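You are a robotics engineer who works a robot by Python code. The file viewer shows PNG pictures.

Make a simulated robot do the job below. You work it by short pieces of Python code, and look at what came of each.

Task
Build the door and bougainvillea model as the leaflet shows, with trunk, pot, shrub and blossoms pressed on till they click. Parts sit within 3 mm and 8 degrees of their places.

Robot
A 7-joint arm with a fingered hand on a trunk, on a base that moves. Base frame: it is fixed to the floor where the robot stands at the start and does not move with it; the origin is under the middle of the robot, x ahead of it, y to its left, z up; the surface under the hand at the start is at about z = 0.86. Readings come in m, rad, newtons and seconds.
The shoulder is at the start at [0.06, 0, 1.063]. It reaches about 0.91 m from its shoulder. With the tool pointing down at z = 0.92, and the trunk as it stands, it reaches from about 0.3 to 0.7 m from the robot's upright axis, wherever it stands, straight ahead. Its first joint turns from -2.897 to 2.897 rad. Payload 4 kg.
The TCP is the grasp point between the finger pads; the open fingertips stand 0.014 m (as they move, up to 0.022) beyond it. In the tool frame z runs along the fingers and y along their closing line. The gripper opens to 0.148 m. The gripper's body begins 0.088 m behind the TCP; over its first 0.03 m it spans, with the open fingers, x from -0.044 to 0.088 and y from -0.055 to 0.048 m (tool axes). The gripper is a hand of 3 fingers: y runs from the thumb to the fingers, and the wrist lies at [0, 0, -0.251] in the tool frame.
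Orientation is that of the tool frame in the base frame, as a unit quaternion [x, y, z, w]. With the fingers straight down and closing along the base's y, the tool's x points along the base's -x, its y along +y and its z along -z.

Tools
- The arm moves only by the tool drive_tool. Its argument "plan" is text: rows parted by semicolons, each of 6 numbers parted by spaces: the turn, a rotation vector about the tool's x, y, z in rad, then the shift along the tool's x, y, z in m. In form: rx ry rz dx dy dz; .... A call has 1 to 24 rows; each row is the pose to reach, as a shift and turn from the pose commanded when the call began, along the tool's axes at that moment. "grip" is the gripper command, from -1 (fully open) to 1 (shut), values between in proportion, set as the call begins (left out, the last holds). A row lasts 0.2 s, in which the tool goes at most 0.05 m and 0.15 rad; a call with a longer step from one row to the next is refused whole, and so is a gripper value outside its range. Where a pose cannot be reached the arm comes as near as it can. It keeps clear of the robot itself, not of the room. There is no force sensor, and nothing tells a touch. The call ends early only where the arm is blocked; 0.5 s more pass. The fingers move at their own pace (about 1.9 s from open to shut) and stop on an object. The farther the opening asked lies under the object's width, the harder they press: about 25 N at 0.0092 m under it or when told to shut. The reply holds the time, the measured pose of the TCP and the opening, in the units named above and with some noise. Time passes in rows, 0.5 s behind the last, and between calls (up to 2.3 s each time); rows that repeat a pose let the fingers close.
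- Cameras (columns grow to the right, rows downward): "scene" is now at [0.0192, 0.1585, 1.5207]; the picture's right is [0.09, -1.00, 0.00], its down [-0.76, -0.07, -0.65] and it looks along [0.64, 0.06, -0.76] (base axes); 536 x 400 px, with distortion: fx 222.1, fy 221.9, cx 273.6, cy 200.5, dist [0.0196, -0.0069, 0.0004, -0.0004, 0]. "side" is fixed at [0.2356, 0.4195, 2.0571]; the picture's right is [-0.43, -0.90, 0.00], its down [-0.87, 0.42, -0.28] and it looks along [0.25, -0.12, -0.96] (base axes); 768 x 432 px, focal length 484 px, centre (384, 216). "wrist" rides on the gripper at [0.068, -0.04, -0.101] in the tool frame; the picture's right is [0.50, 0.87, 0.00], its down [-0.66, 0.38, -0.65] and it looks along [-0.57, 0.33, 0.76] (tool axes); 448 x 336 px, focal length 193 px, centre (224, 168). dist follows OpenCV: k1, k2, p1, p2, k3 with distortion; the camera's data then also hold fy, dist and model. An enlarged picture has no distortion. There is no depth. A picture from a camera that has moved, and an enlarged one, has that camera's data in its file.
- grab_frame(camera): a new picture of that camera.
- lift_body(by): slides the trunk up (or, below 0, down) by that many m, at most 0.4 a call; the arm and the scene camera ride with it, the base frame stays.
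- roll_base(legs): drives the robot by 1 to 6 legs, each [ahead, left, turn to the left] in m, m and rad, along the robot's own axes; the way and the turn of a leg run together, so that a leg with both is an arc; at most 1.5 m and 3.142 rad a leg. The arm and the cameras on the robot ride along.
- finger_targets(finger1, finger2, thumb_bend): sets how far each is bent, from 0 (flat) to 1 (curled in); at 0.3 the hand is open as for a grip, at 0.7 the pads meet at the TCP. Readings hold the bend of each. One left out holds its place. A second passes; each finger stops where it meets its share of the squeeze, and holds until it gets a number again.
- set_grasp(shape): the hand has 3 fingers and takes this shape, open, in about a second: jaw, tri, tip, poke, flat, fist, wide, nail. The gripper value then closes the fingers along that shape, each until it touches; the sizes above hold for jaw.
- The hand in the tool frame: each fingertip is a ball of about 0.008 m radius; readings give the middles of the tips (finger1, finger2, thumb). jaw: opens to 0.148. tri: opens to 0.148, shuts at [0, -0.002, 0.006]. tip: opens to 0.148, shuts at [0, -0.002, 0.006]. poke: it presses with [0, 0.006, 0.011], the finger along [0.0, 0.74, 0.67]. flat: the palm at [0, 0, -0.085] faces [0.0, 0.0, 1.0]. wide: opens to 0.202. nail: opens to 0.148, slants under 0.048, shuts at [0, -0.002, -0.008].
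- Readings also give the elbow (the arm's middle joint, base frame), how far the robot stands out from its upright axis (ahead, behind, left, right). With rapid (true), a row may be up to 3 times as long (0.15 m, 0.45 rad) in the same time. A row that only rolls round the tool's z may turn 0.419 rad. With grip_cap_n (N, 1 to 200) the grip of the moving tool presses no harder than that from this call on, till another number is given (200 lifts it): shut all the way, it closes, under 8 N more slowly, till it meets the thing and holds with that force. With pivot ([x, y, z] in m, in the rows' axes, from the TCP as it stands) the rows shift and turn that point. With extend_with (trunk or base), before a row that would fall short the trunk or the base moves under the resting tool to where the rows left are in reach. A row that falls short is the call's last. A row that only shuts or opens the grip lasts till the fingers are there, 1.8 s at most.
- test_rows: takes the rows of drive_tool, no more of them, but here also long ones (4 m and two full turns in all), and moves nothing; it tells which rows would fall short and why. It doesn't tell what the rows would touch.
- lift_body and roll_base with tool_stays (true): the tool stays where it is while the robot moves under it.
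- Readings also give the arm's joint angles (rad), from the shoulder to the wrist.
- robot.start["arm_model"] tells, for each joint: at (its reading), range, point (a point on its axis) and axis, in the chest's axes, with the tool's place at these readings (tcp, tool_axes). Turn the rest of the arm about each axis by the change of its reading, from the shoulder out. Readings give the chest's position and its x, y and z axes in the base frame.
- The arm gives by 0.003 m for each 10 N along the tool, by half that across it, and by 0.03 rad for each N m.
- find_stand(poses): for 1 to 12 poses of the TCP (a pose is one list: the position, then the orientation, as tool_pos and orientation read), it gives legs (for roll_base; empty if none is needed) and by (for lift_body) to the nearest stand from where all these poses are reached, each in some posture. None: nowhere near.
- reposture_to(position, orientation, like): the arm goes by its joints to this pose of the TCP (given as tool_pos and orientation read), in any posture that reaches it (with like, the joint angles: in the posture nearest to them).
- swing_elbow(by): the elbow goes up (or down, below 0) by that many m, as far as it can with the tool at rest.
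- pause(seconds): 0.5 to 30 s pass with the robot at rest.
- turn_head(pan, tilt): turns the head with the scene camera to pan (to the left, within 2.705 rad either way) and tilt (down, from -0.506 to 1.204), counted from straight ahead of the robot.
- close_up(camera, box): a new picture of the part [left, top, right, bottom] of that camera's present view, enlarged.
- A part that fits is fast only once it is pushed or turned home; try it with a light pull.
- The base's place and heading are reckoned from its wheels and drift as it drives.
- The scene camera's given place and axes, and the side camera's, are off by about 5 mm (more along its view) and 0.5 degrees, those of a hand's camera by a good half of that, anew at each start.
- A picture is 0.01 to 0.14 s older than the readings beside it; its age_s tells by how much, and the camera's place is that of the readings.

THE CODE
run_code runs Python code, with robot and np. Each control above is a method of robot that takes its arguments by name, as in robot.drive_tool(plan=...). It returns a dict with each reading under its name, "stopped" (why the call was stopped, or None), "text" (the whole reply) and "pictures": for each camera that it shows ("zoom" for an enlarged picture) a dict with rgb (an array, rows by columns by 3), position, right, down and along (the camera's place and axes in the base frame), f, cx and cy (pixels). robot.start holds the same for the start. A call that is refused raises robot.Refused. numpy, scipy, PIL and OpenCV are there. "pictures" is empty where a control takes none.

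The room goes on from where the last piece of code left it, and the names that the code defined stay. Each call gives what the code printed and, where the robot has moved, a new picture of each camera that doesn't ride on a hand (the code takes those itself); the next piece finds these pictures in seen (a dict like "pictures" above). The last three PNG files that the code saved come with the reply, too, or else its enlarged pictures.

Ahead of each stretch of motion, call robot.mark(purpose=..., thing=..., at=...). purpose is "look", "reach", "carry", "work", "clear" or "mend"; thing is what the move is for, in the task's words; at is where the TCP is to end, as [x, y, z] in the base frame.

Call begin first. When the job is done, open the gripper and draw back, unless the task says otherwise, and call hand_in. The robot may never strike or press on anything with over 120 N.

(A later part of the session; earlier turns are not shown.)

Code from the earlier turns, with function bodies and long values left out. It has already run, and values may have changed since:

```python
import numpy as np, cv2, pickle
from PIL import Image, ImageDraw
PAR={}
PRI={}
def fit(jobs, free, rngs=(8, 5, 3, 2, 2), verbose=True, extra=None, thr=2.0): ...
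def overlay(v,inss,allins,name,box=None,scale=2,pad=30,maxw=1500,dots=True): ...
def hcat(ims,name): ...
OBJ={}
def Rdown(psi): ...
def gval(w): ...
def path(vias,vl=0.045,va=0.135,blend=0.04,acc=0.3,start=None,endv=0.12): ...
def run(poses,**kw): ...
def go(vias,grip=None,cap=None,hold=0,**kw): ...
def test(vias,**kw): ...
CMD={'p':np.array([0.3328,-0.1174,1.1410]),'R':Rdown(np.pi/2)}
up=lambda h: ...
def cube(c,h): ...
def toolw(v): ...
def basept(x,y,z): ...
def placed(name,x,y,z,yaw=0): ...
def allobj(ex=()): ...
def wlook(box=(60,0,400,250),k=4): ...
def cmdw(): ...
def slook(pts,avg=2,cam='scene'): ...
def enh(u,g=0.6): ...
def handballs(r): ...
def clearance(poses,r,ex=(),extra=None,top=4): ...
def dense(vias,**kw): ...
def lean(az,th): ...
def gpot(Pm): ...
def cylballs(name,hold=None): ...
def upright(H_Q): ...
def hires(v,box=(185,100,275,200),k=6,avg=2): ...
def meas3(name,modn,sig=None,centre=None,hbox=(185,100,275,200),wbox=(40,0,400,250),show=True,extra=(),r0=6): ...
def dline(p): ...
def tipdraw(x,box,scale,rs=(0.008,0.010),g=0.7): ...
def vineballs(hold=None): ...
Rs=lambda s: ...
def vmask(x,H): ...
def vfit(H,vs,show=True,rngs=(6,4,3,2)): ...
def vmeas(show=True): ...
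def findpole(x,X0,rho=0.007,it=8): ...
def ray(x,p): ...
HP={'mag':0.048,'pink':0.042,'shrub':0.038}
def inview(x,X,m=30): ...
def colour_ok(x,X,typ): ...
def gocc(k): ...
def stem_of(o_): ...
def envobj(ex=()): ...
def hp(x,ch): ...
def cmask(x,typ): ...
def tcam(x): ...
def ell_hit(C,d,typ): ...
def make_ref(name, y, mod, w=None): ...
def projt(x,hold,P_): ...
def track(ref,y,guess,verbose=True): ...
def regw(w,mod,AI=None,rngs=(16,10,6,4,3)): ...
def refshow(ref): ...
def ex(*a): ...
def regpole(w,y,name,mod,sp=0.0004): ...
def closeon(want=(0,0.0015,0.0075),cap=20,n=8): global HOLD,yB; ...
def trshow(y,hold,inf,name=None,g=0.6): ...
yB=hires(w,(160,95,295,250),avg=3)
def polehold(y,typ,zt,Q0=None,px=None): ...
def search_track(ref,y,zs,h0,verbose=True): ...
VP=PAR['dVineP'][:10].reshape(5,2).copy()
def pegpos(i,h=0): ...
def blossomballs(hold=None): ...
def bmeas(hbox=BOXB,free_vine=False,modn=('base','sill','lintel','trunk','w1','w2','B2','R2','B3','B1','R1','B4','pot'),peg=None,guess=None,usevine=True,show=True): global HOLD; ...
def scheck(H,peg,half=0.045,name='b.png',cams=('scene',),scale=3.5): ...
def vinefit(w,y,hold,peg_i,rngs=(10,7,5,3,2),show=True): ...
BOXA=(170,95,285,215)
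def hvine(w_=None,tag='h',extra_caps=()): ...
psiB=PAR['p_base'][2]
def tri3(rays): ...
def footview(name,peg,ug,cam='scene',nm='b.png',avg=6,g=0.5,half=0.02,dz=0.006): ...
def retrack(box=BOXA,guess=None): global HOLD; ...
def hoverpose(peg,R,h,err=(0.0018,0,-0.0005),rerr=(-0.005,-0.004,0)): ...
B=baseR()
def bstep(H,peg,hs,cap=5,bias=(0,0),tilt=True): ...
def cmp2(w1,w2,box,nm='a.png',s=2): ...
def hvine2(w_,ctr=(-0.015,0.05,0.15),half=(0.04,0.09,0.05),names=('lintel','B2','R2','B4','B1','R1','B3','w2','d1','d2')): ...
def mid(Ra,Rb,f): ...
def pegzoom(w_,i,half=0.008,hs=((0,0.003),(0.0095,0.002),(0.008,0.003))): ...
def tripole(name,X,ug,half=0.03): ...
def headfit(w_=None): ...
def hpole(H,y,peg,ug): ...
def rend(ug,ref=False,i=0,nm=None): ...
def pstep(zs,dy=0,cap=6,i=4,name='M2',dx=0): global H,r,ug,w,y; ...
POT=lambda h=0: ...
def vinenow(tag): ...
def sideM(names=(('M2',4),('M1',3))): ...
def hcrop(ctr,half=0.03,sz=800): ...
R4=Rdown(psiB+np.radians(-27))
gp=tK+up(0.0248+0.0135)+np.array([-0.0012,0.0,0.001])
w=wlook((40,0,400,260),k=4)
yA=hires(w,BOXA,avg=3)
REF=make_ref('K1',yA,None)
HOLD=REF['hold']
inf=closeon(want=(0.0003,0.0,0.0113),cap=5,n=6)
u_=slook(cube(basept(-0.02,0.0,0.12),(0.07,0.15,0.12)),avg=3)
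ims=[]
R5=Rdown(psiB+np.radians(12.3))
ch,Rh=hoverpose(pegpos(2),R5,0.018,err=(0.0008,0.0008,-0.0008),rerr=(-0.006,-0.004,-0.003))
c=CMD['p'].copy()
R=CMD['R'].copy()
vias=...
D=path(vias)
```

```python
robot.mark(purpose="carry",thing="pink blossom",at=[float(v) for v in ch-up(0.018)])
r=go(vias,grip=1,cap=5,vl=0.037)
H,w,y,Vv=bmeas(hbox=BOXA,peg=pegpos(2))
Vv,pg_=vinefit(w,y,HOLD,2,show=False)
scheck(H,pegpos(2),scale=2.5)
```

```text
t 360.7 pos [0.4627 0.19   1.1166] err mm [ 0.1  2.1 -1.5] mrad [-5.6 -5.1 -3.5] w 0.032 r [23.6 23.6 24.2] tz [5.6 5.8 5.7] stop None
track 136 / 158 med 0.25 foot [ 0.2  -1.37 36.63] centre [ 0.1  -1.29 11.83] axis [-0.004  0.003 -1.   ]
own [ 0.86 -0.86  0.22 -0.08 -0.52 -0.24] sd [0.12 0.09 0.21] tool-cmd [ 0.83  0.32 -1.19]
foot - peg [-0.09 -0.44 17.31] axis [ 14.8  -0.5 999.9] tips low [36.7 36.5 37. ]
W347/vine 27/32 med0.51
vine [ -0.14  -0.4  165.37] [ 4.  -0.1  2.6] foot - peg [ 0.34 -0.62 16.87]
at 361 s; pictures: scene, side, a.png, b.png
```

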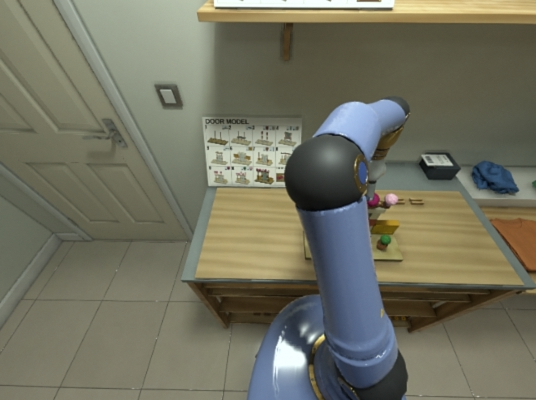

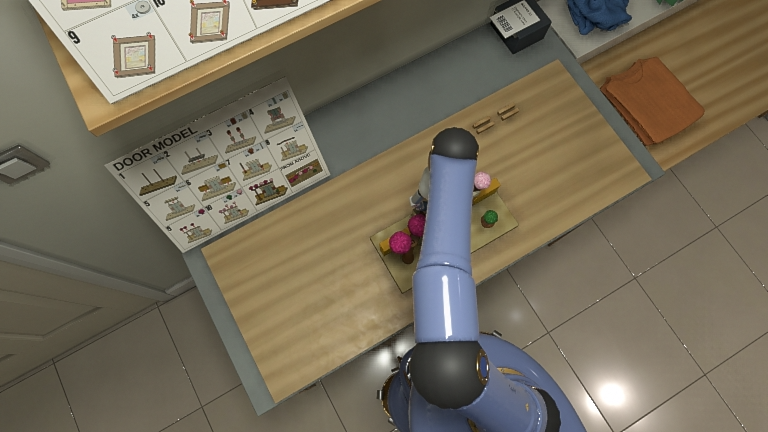

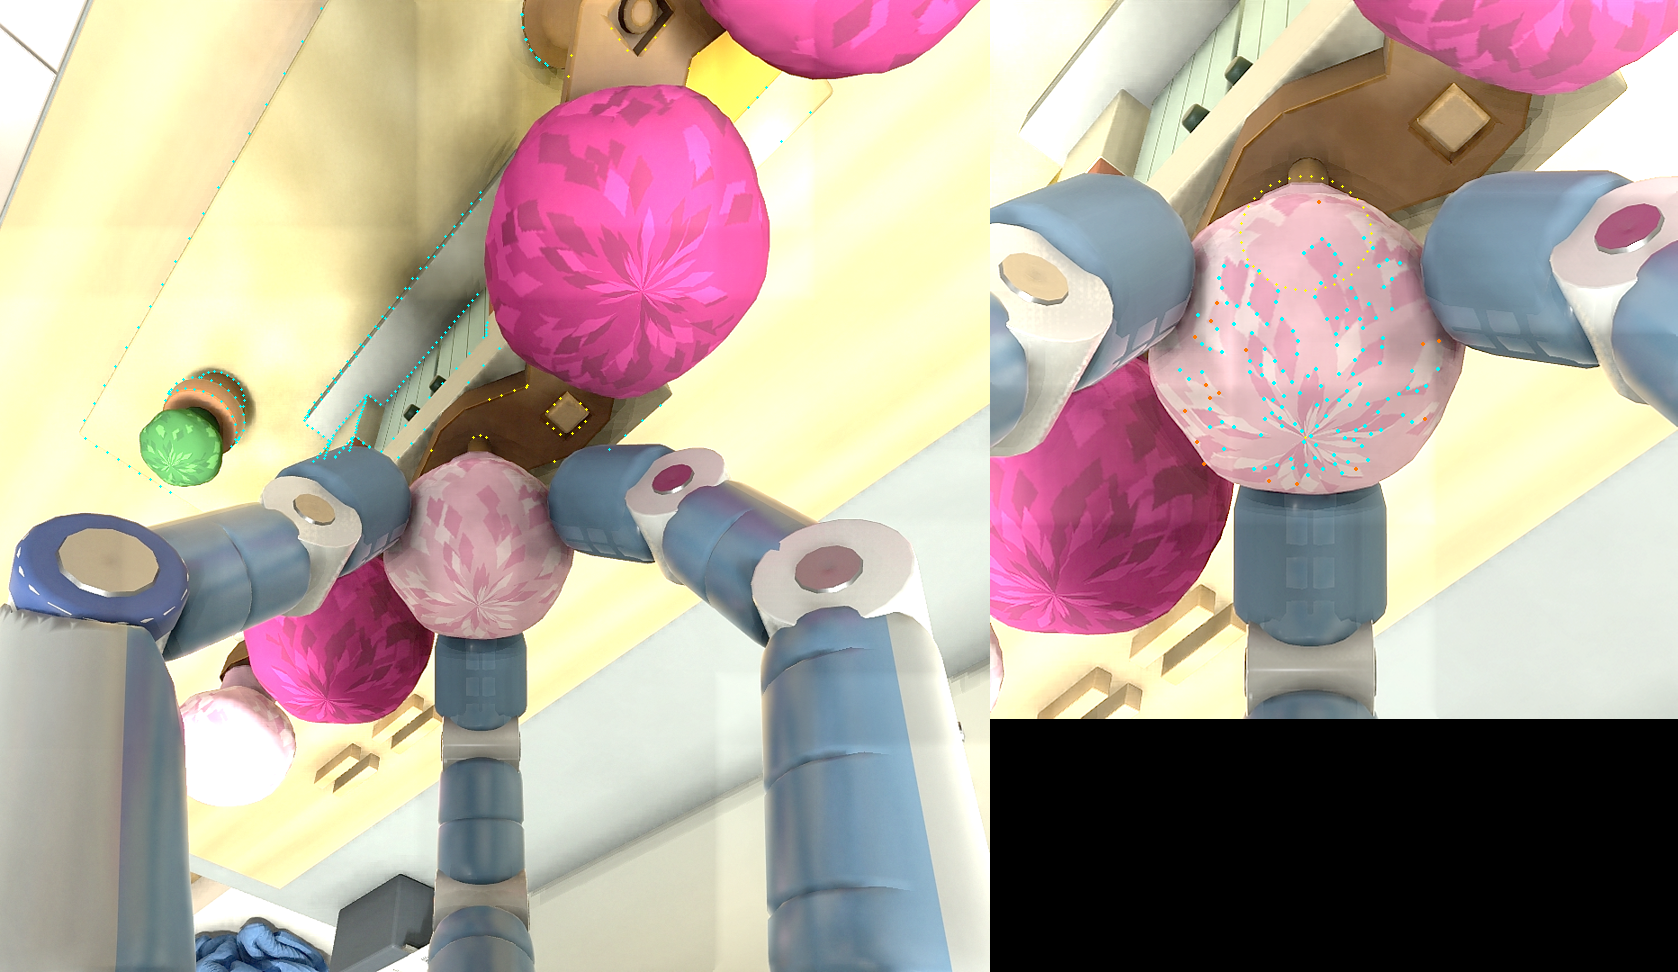

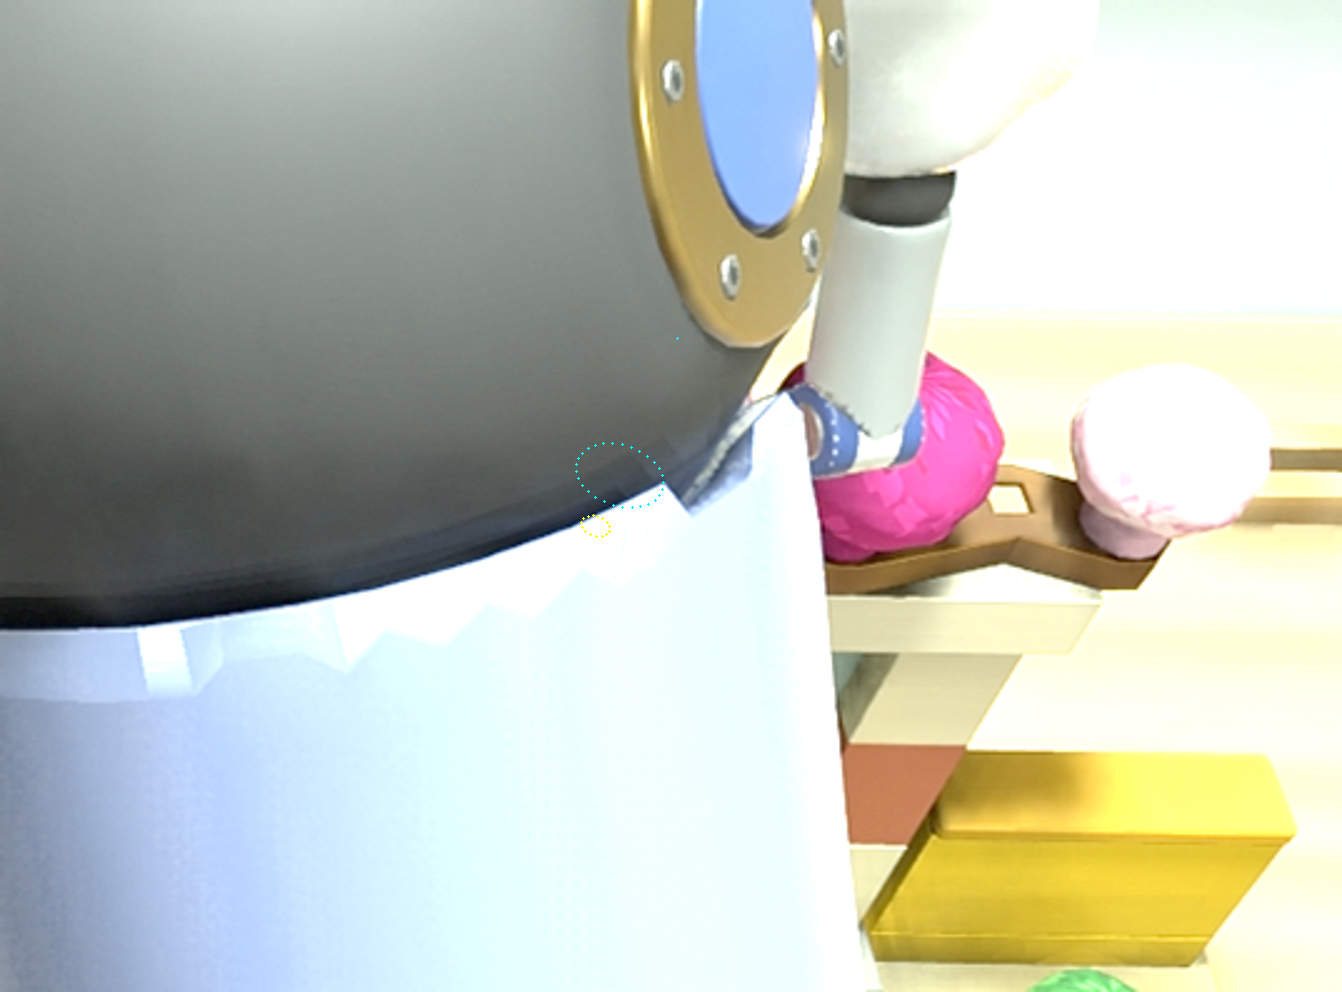

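```python
r=bstep(H,pegpos(2),[0.014,0.0113,0.009,0.007],bias=(-0.0002,0.0002))
H,w,y,Vv=bmeas(hbox=BOXA,peg=pegpos(2))
Vv,pg_=vinefit(w,y,HOLD,2,show=False)
a,b=toolw(w);clearance([(a-up(h),b) for h in(0,0.004,0.008)],0.0238,ex=('vinesolid','K1','vine'))
```

```text
t 361.8 pos [0.4634 0.1903 1.1064] err mm [ 1.5  1.8 -1.4] mrad [-5.8 -3.  -3.5] w 0.032 r [23.6 23.6 24.2] tz [5.6 5.8 5.7] stop None
track 142 / 158 med 0.26 foot [ 0.16 -1.33 36.67] centre [ 0.06 -1.27 11.87] axis [-0.004  0.002 -1.   ]
own [ 1.15 -0.16  0.37  0.36 -1.9   0.98] sd [0.12 0.09 0.21] tool-cmd [ 0.54  0.66 -1.15]
foot - peg [-0.53  0.55  6.98] axis [   1.6   -0.5 1000. ] tips low [26.5 26.4 26.4]
W351/vine 18/22 med0.19
vine [  0.52   0.2  164.58] [-1.6  0.3  6.3] foot - peg [-0.63 -0.25  7.53]
clearance mm: [(3.1, 'M1', 2), (3.8, 'M3', 2), (20.5, 'base', 2), (29.9, 'lintel', 2)]
at 362 s; pictures: scene, side, a.png
```

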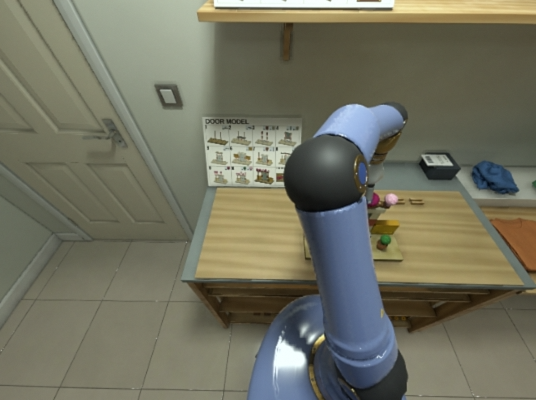

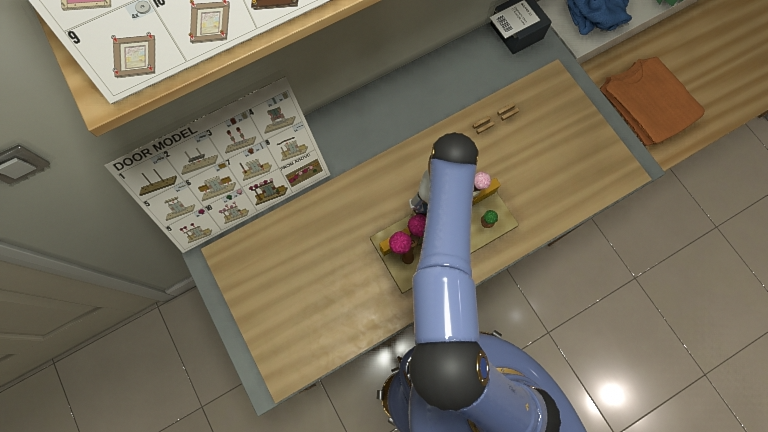

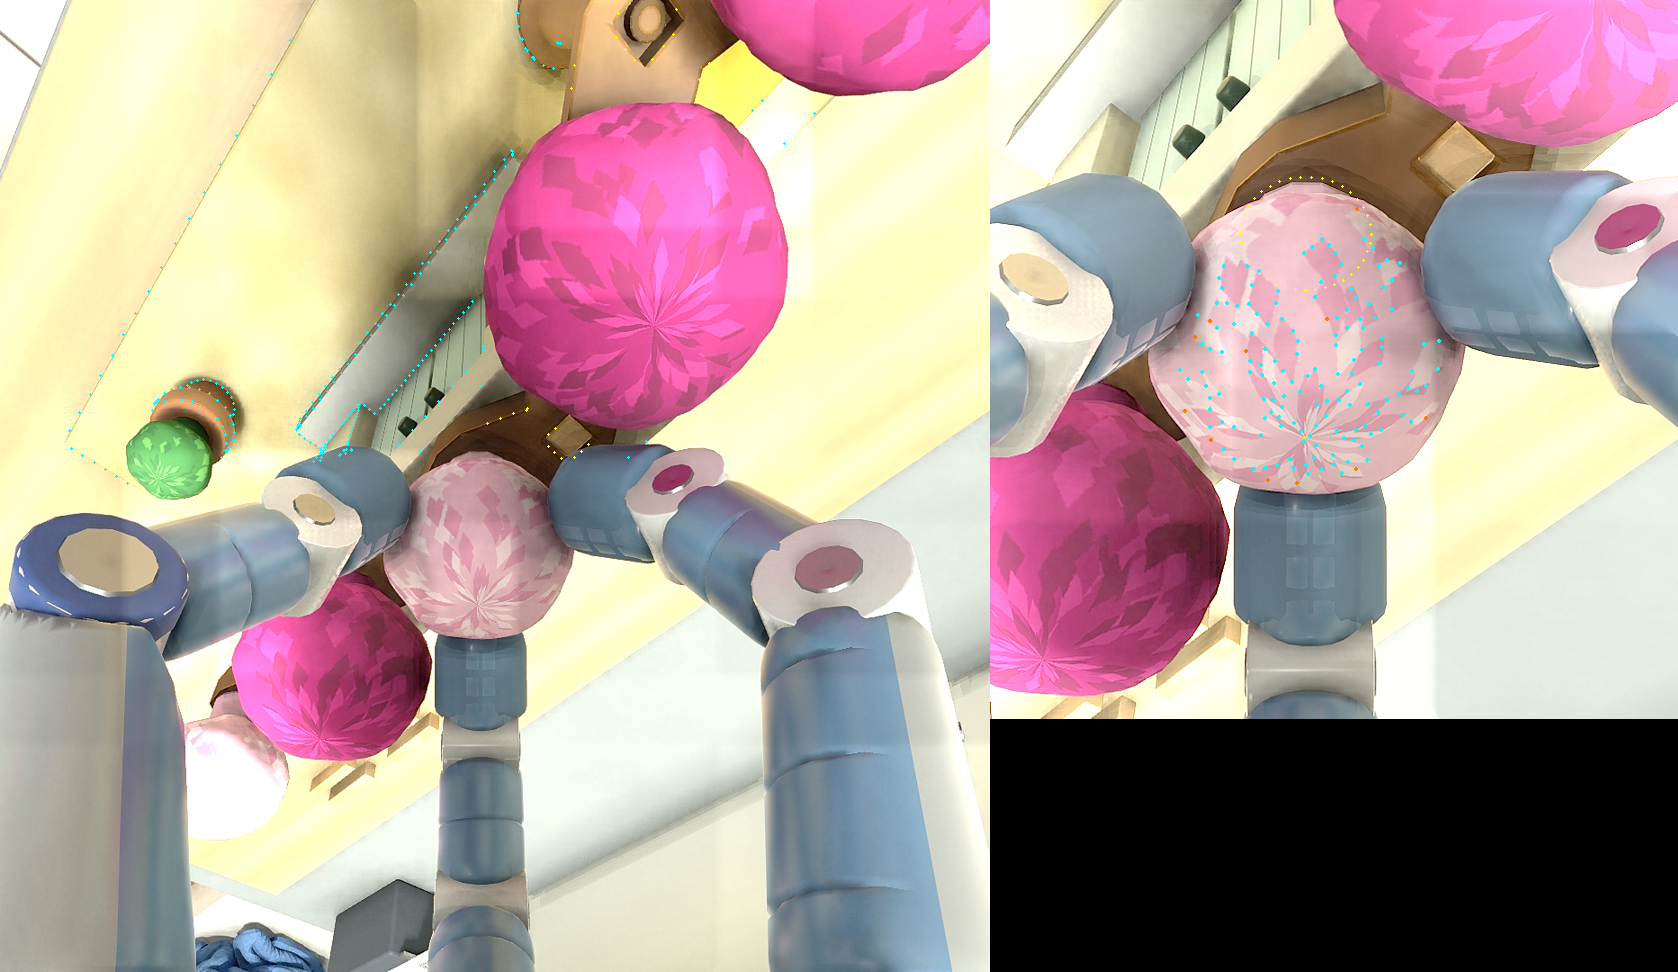

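```python
cs=CMD['p']+B@np.array([0.0004,-0.0002,-0.0071]);R0=CMD['R'].copy()
robot.mark(purpose="work",thing="pink blossom (press till it clicks)",at=[float(v) for v in cs])
r=run([(cs+up(z),R0) for z in(0.0048,0.0024,0.0005,-0.001,-0.0024,-0.0038)],grip=1,grip_cap_n=6)
H,w,y,Vv=bmeas(hbox=BOXA,peg=pegpos(2));wp,yp=w,y
imP=hcrop(pegpos(0,0.0)+B@np.array([0,0.01,0]));imP.save('b.png')
```

```text
t 363.3 pos [0.462  0.1895 1.1003] err mm [-0.3  1.3  3.4] mrad [-5.8 -3.  -3.5] w 0.032 r [22.4 23.5 24.2] tz [6.6 5.8 5.7] stop None
track 139 / 158 med 0.26 foot [ 0.25 -1.69 35.98] centre [ 0.15 -1.33 11.18] axis [-0.004  0.015 -1.   ]
own [-0.13 -0.67  1.11  0.76 -3.12  0.55] sd [0.11 0.18 0.21] tool-cmd [0.25 1.22 2.86]
foot - peg [-0.63  0.92  0.78] axis [ 10.4   2.6 999.9] tips low [18.6 19.6 19.5]
at 363 s; pictures: scene, side, a.png, b.png
```

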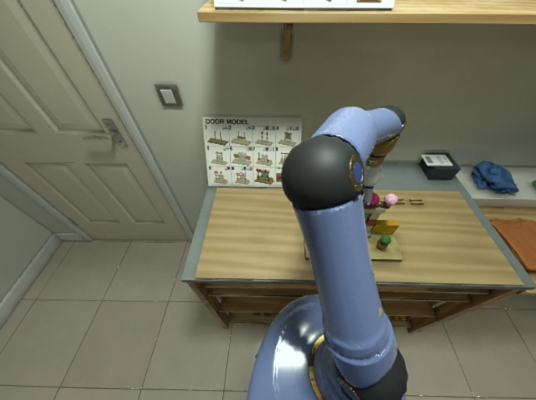

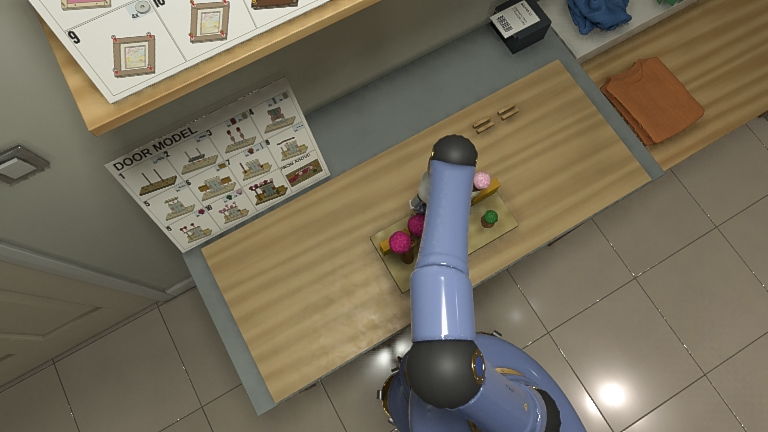

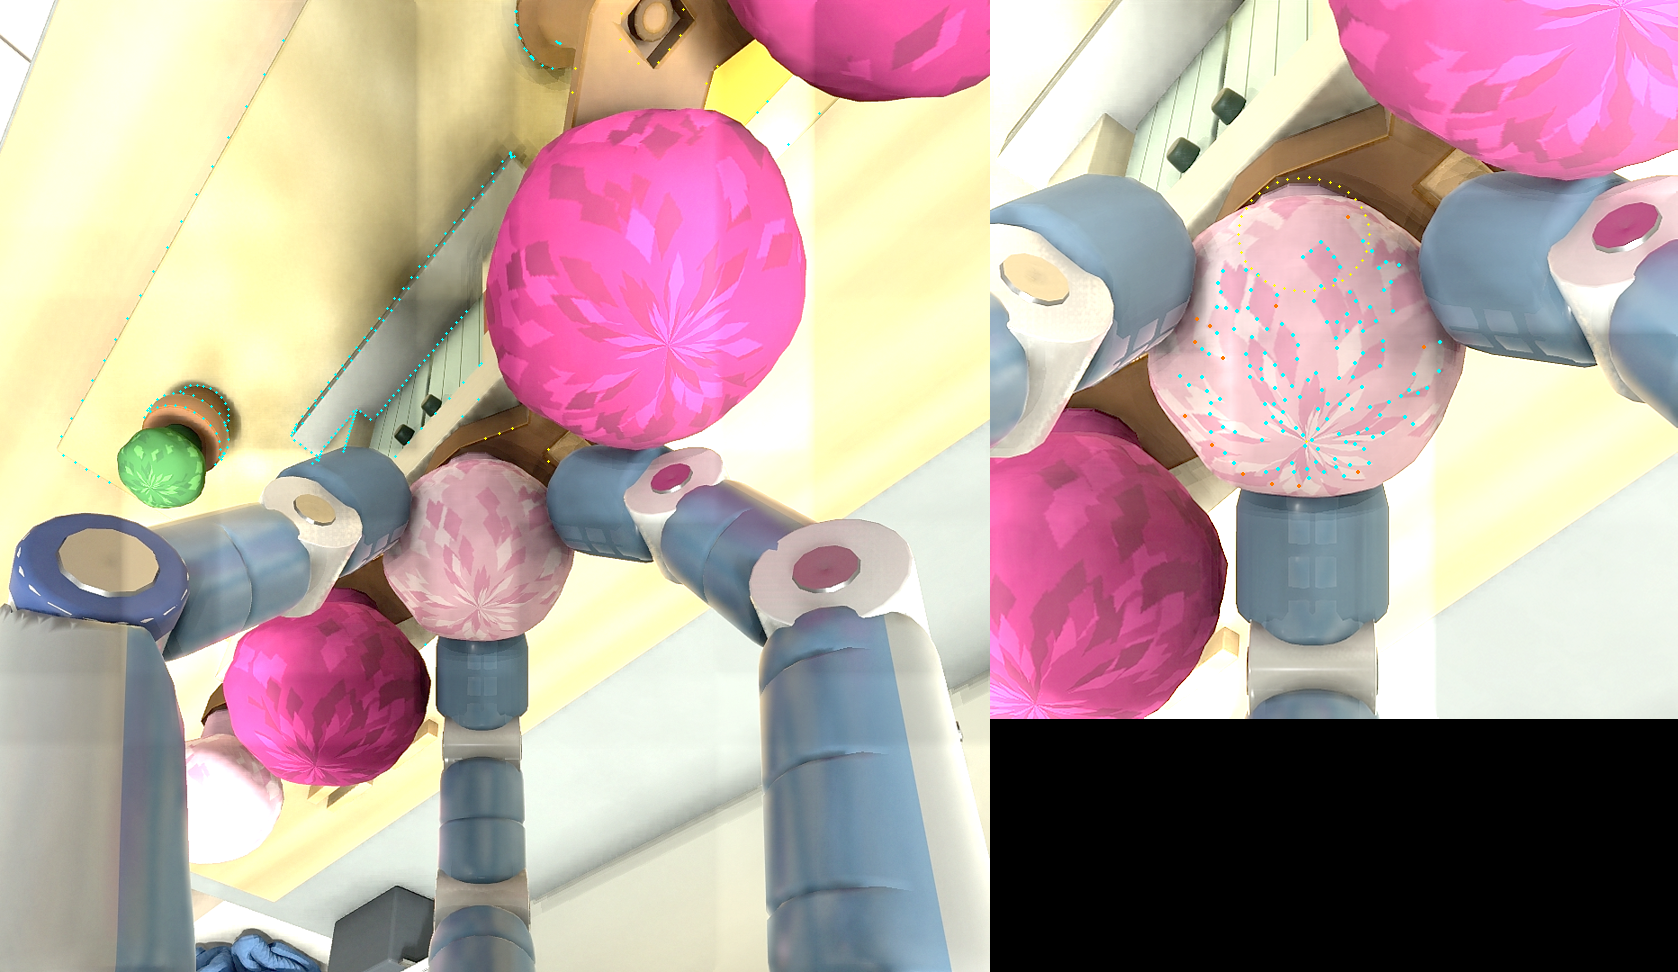

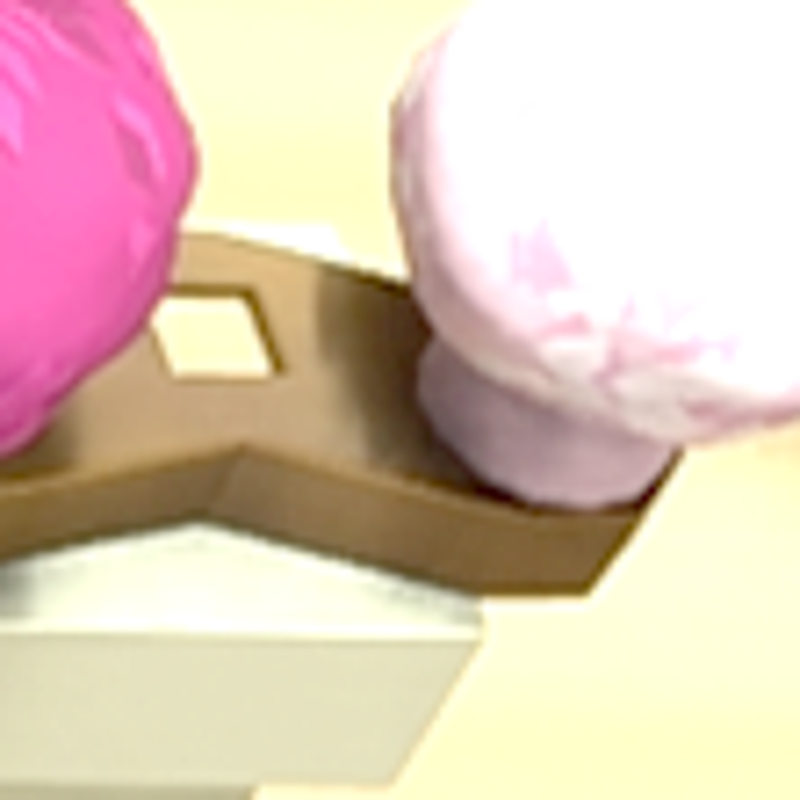

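```python
robot.mark(purpose="work",thing="pink blossom (light pull)",at=[float(v) for v in cs+up(0.004)])
r=run([(cs+up(z),R0) for z in(-0.0005,0.002,0.004)],grip=1,grip_cap_n=5)
H,w,y,Vv=bmeas(hbox=BOXA,peg=pegpos(2),free_vine=True,show=False)
imQ=hcrop(pegpos(0,0.0)+B@np.array([0,0.01,0]));hcat([imP,imQ],'b.png');cmp2(wp,w,(300,0,1200,950),s=1.3)
def tworow(y1,y2,box=(200,60,520,300)):
    hcat([Image.fromarray(enh(q,0.6)).crop(box).resize((880,660),Image.BICUBIC) for q in(y1,y2)],'c.png')
tworow(yp,y)
```

```text
t 364.2 pos [0.4639 0.1895 1.1045] err mm [ 1.6  1.2 -0.2] mrad [-5.8 -3.  -3.5] w 0.0325 r [22.4 24.2 24.2] tz [6.6 5.8 5.7] stop None
track 135 / 158 med 0.26 foot [ 0.62 -1.71 37.17] centre [ 0.13 -1.67 12.38] axis [-0.02   0.002 -1.   ]
own [ 0.47  0.29  0.26  0.31 -3.26  0.2 ] sd [0.17 0.36 0.27] tool-cmd [ 0.79  0.74 -1.47]
foot - peg [-0.34  0.73  3.06] axis [  4.2 -14.9 999.9] tips low [22.1 23.  23. ]
vine [ -0.41   1.22 164.08] [96.  58.  14.4] sd [ 0.48  0.56  0.8   4.86 20.11 27.43]
at 364 s; pictures: scene, side, b.png, a.png, c.png
```

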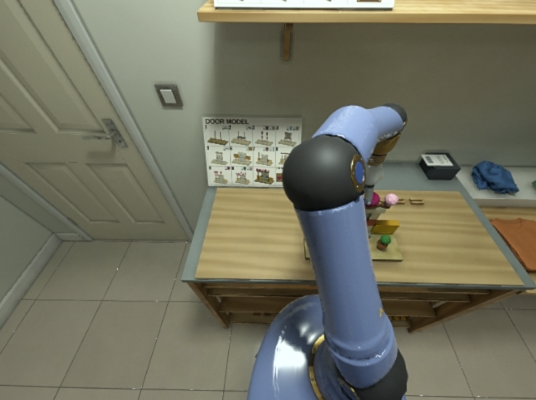

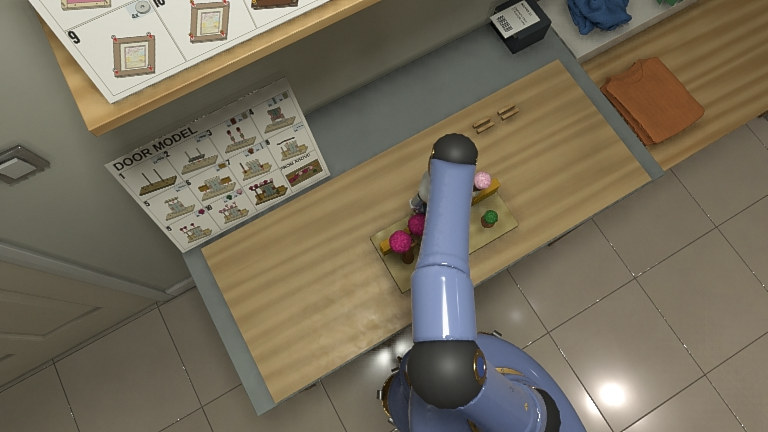

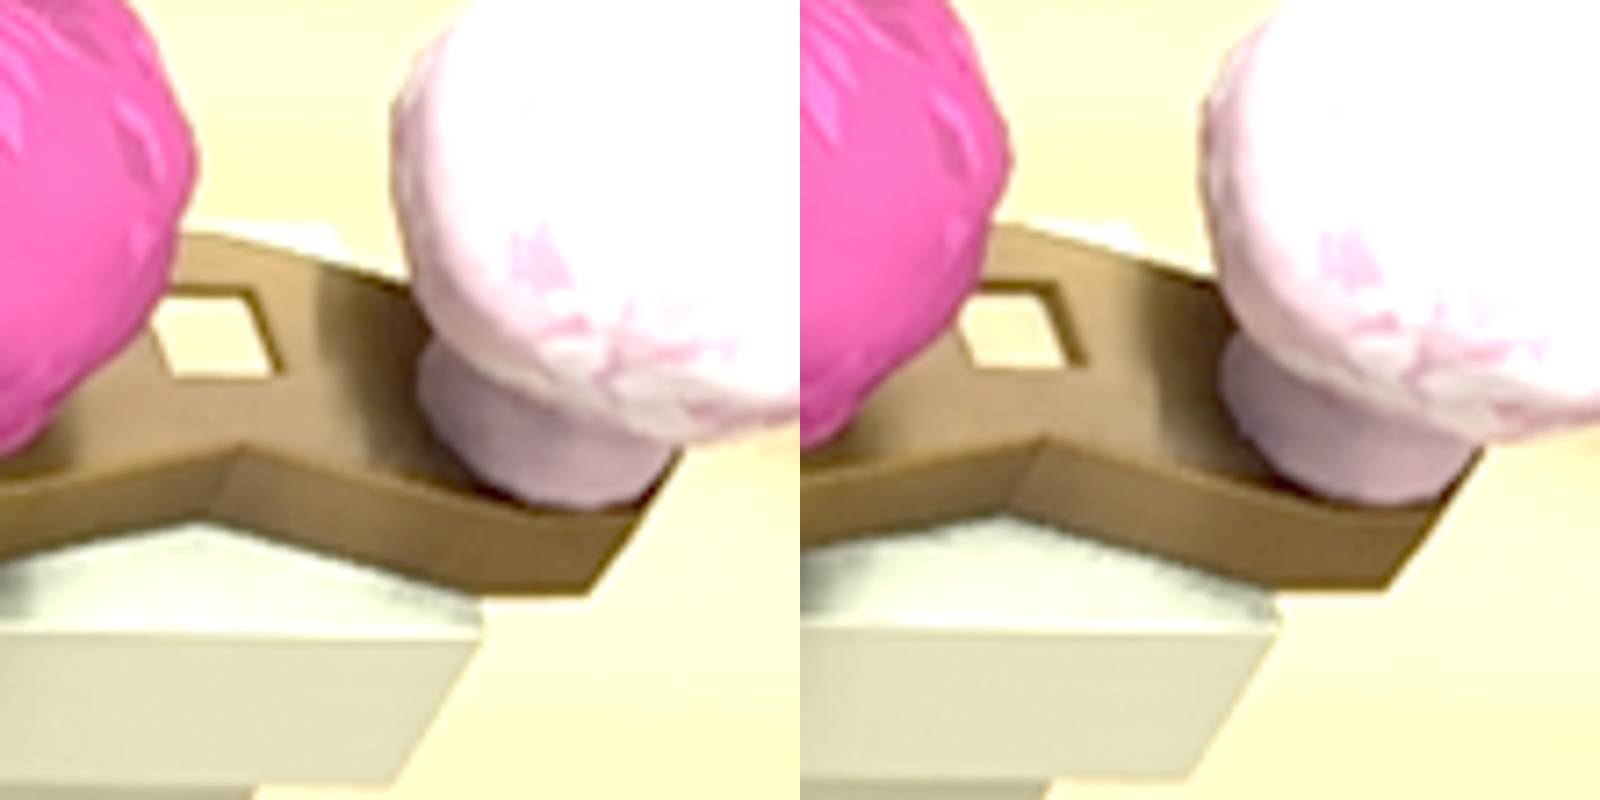

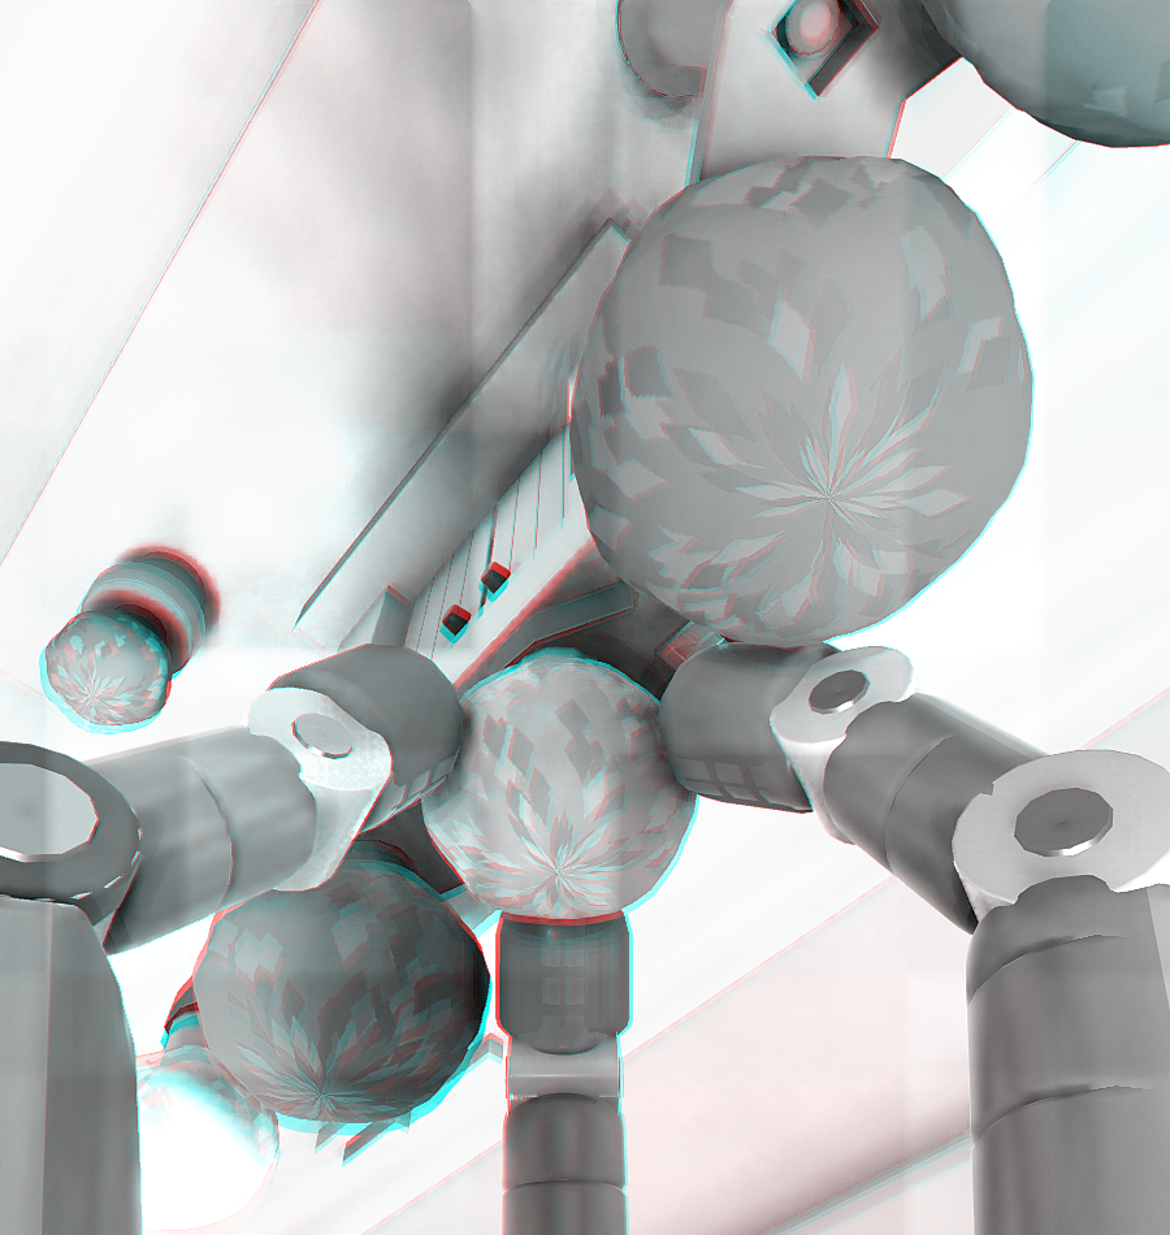

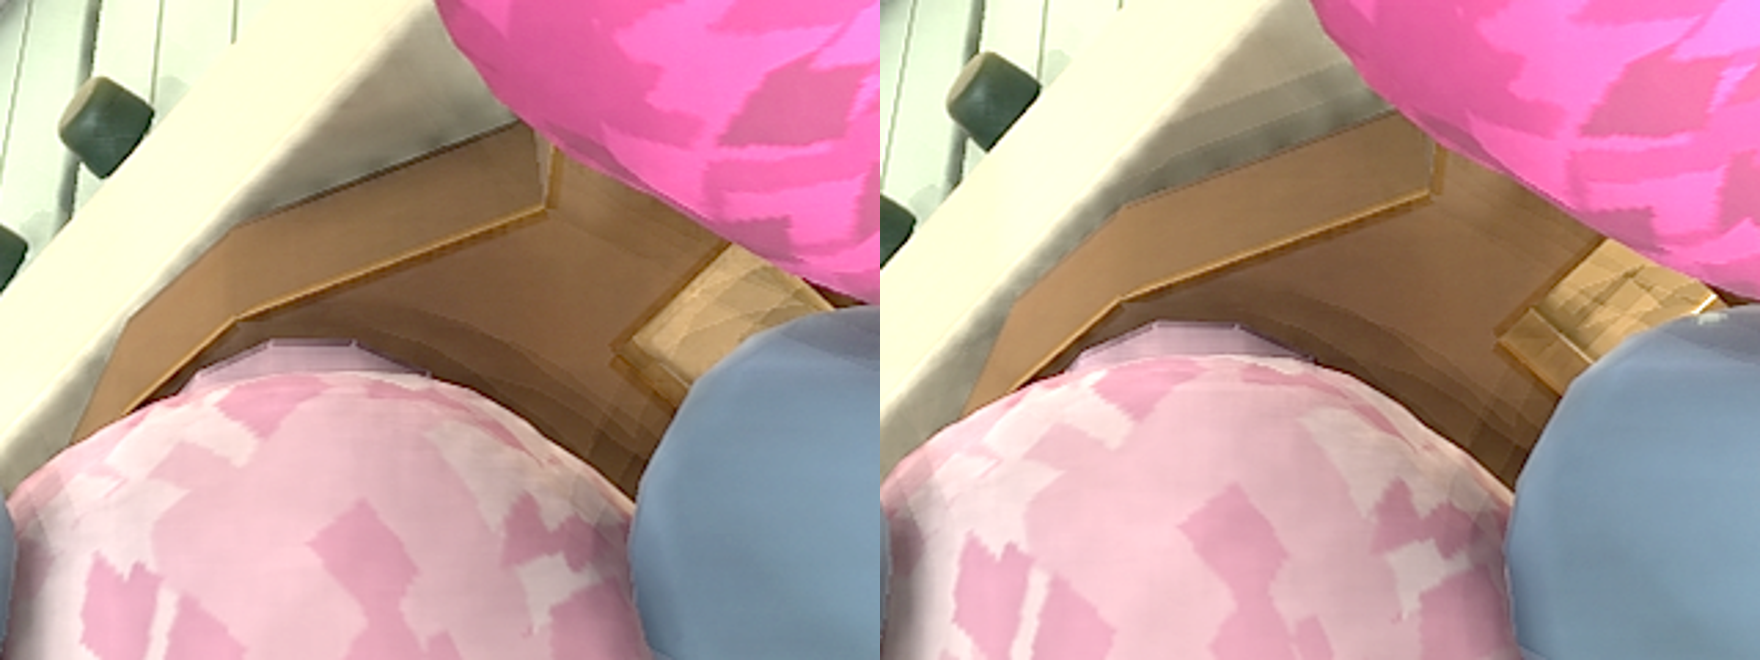

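```python
placed('K1',VP[2][0]+0.0001,VP[2][1]-0.0004,0.175)
a,b=toolw(wp);a=a+up(0.0008)
for rr in(0.026,0.028,0.030): print(rr,end=' ');clearance([(a+up(h),b) for h in(0,0.003,0.006,0.01,0.015,0.02,0.03)],rr,ex=('vinesolid','vine'),top=3)
c0=cs+up(0.0008);c1=c0+up(0.045);cE=np.array([0.40,0.43,1.175])
vias=[(c1,R0),(c1+np.array([-0.01,0.03,0.025]),R0),(cE,R0)]
test(vias)
```

```text
0.026 clearance mm: [(-3.9, 'K1', 0), (2.6, 'M1', 0), (3.9, 'M3', 0)]
0.028 clearance mm: [(-2.2, 'K1', 0), (1.9, 'M1', 0), (3.4, 'M3', 0)]
0.03 clearance mm: [(-0.5, 'K1', 0), (1.3, 'M1', 0), (2.9, 'M3', 0)]
every row is in reach
fingertips at the last pose, as now bent (base frame): [[0.411, 0.451, 1.166], [0.422, 0.412, 1.167], [0.383, 0.422, 1.167]]
at 364 s; pictures: scene, side
```

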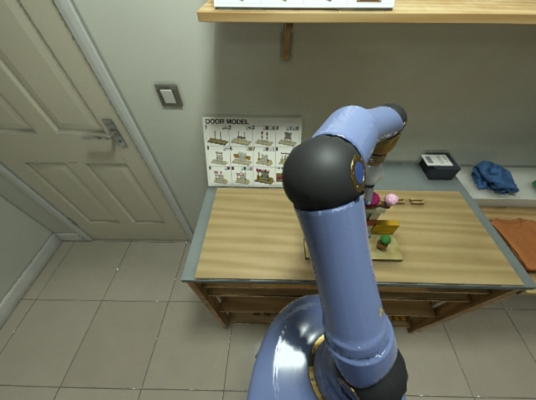

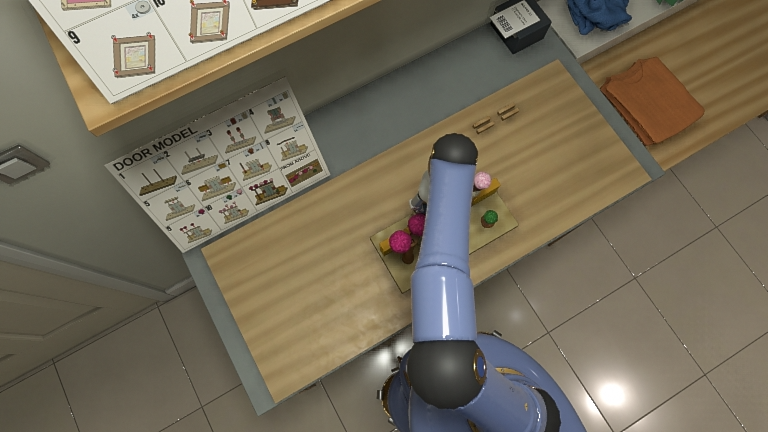

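```python
r=run([(cs+up(0.0024),R0),(c0,R0)],grip=1,grip_cap_n=5)
robot.mark(purpose="clear",thing="pink blossom",at=[float(v) for v in cE])
r=run([(c0,R0)]+[(c0+up(z),R0) for z in(0.003,0.010,0.022,0.036,0.045)],grip=gval(0.041),grip_cap_n=30)
w_a=wlook((40,0,400,270),3);Image.fromarray(enh(w_a,0.8)).save('a.png')
```

```text
t 365.1 pos [0.4621 0.1904 1.1004] err mm [-0.2  2.2 -1.1] mrad [-5.8 -3.  -3.5] w 0.0327 r [22.4 22.8 24.2] tz [6.6 5.9 5.7] stop None
t 367.3 pos [0.4623 0.19   1.145 ] err mm [ 0.   1.8 -1.5] mrad [-7.4 -1.9 -3.5] w 0.0417 r [28.4 28.2 28.4] tz [5.9 6.7 6.2] stop None
at 367 s; pictures: scene, side, a.png
```

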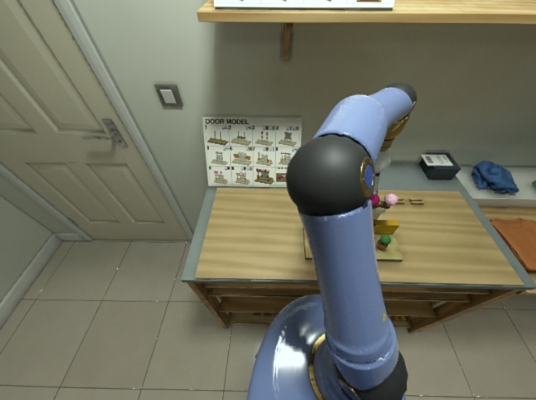

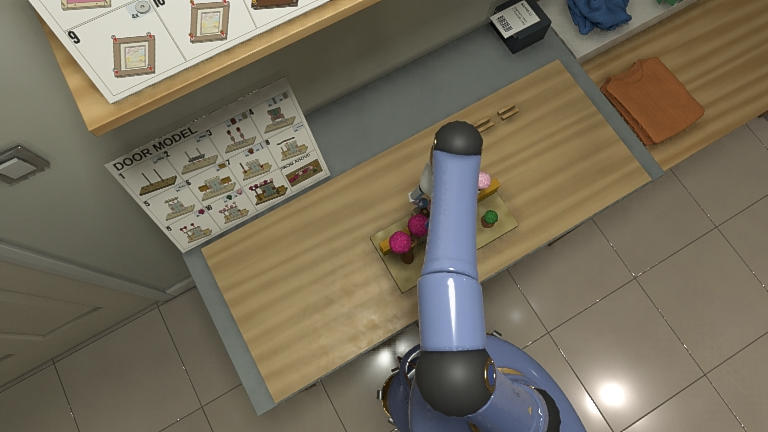

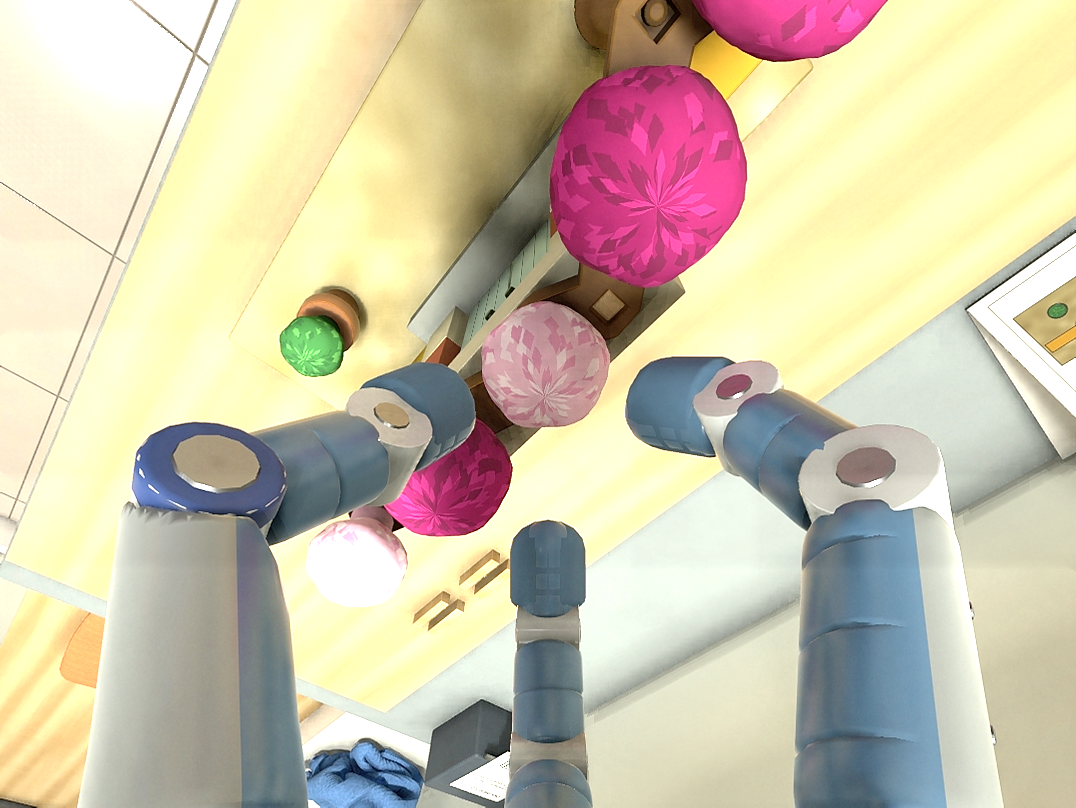

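```python
cE=np.array([0.39,0.47,1.175])
vias=[(c1+np.array([-0.005,0.02,0.03]),R0),(cE,R0)]
clearance(dense(vias),0.06,ex=('vinesolid',));test(vias)
robot.mark(purpose="clear",thing="model",at=[float(v) for v in cE])
r=go(vias,grip=-1)
u_=slook(cube(basept(-0.02,0.01,0.12),(0.08,0.18,0.13)),avg=4)
us=slook(cube(basept(-0.02,0.01,0.12),(0.08,0.18,0.13)),cam='side',avg=4)
Image.fromarray(u_['rgb']).resize((u_['rgb'].shape[1]*2,u_['rgb'].shape[0]*2),Image.BICUBIC).save('a.png')
Image.fromarray(us['rgb']).save('b.png');print(u_['rgb'].shape,us['rgb'].shape)
```

```text
clearance mm: [(33.8, 'M1', 0), (36.6, 'M3', 0), (49.4, 'M2', 0), (50.7, 'K1', 0)]
every row is in reach
fingertips at the last pose, as now bent (base frame): [[0.402, 0.497, 1.166], [0.416, 0.449, 1.166], [0.369, 0.461, 1.166]]
t 369.7 pos [0.3907 0.4718 1.1714] err mm [ 0.7  1.8 -3.6] mrad [-7.4 -1.9 -3.5] w 0.1478 r [81.6 82.6 82.4] tz [5.9 6.2 5.6] stop None
(557, 894, 3) (966, 1182, 3)
at 370 s; pictures: scene, side, a.png, b.png
```

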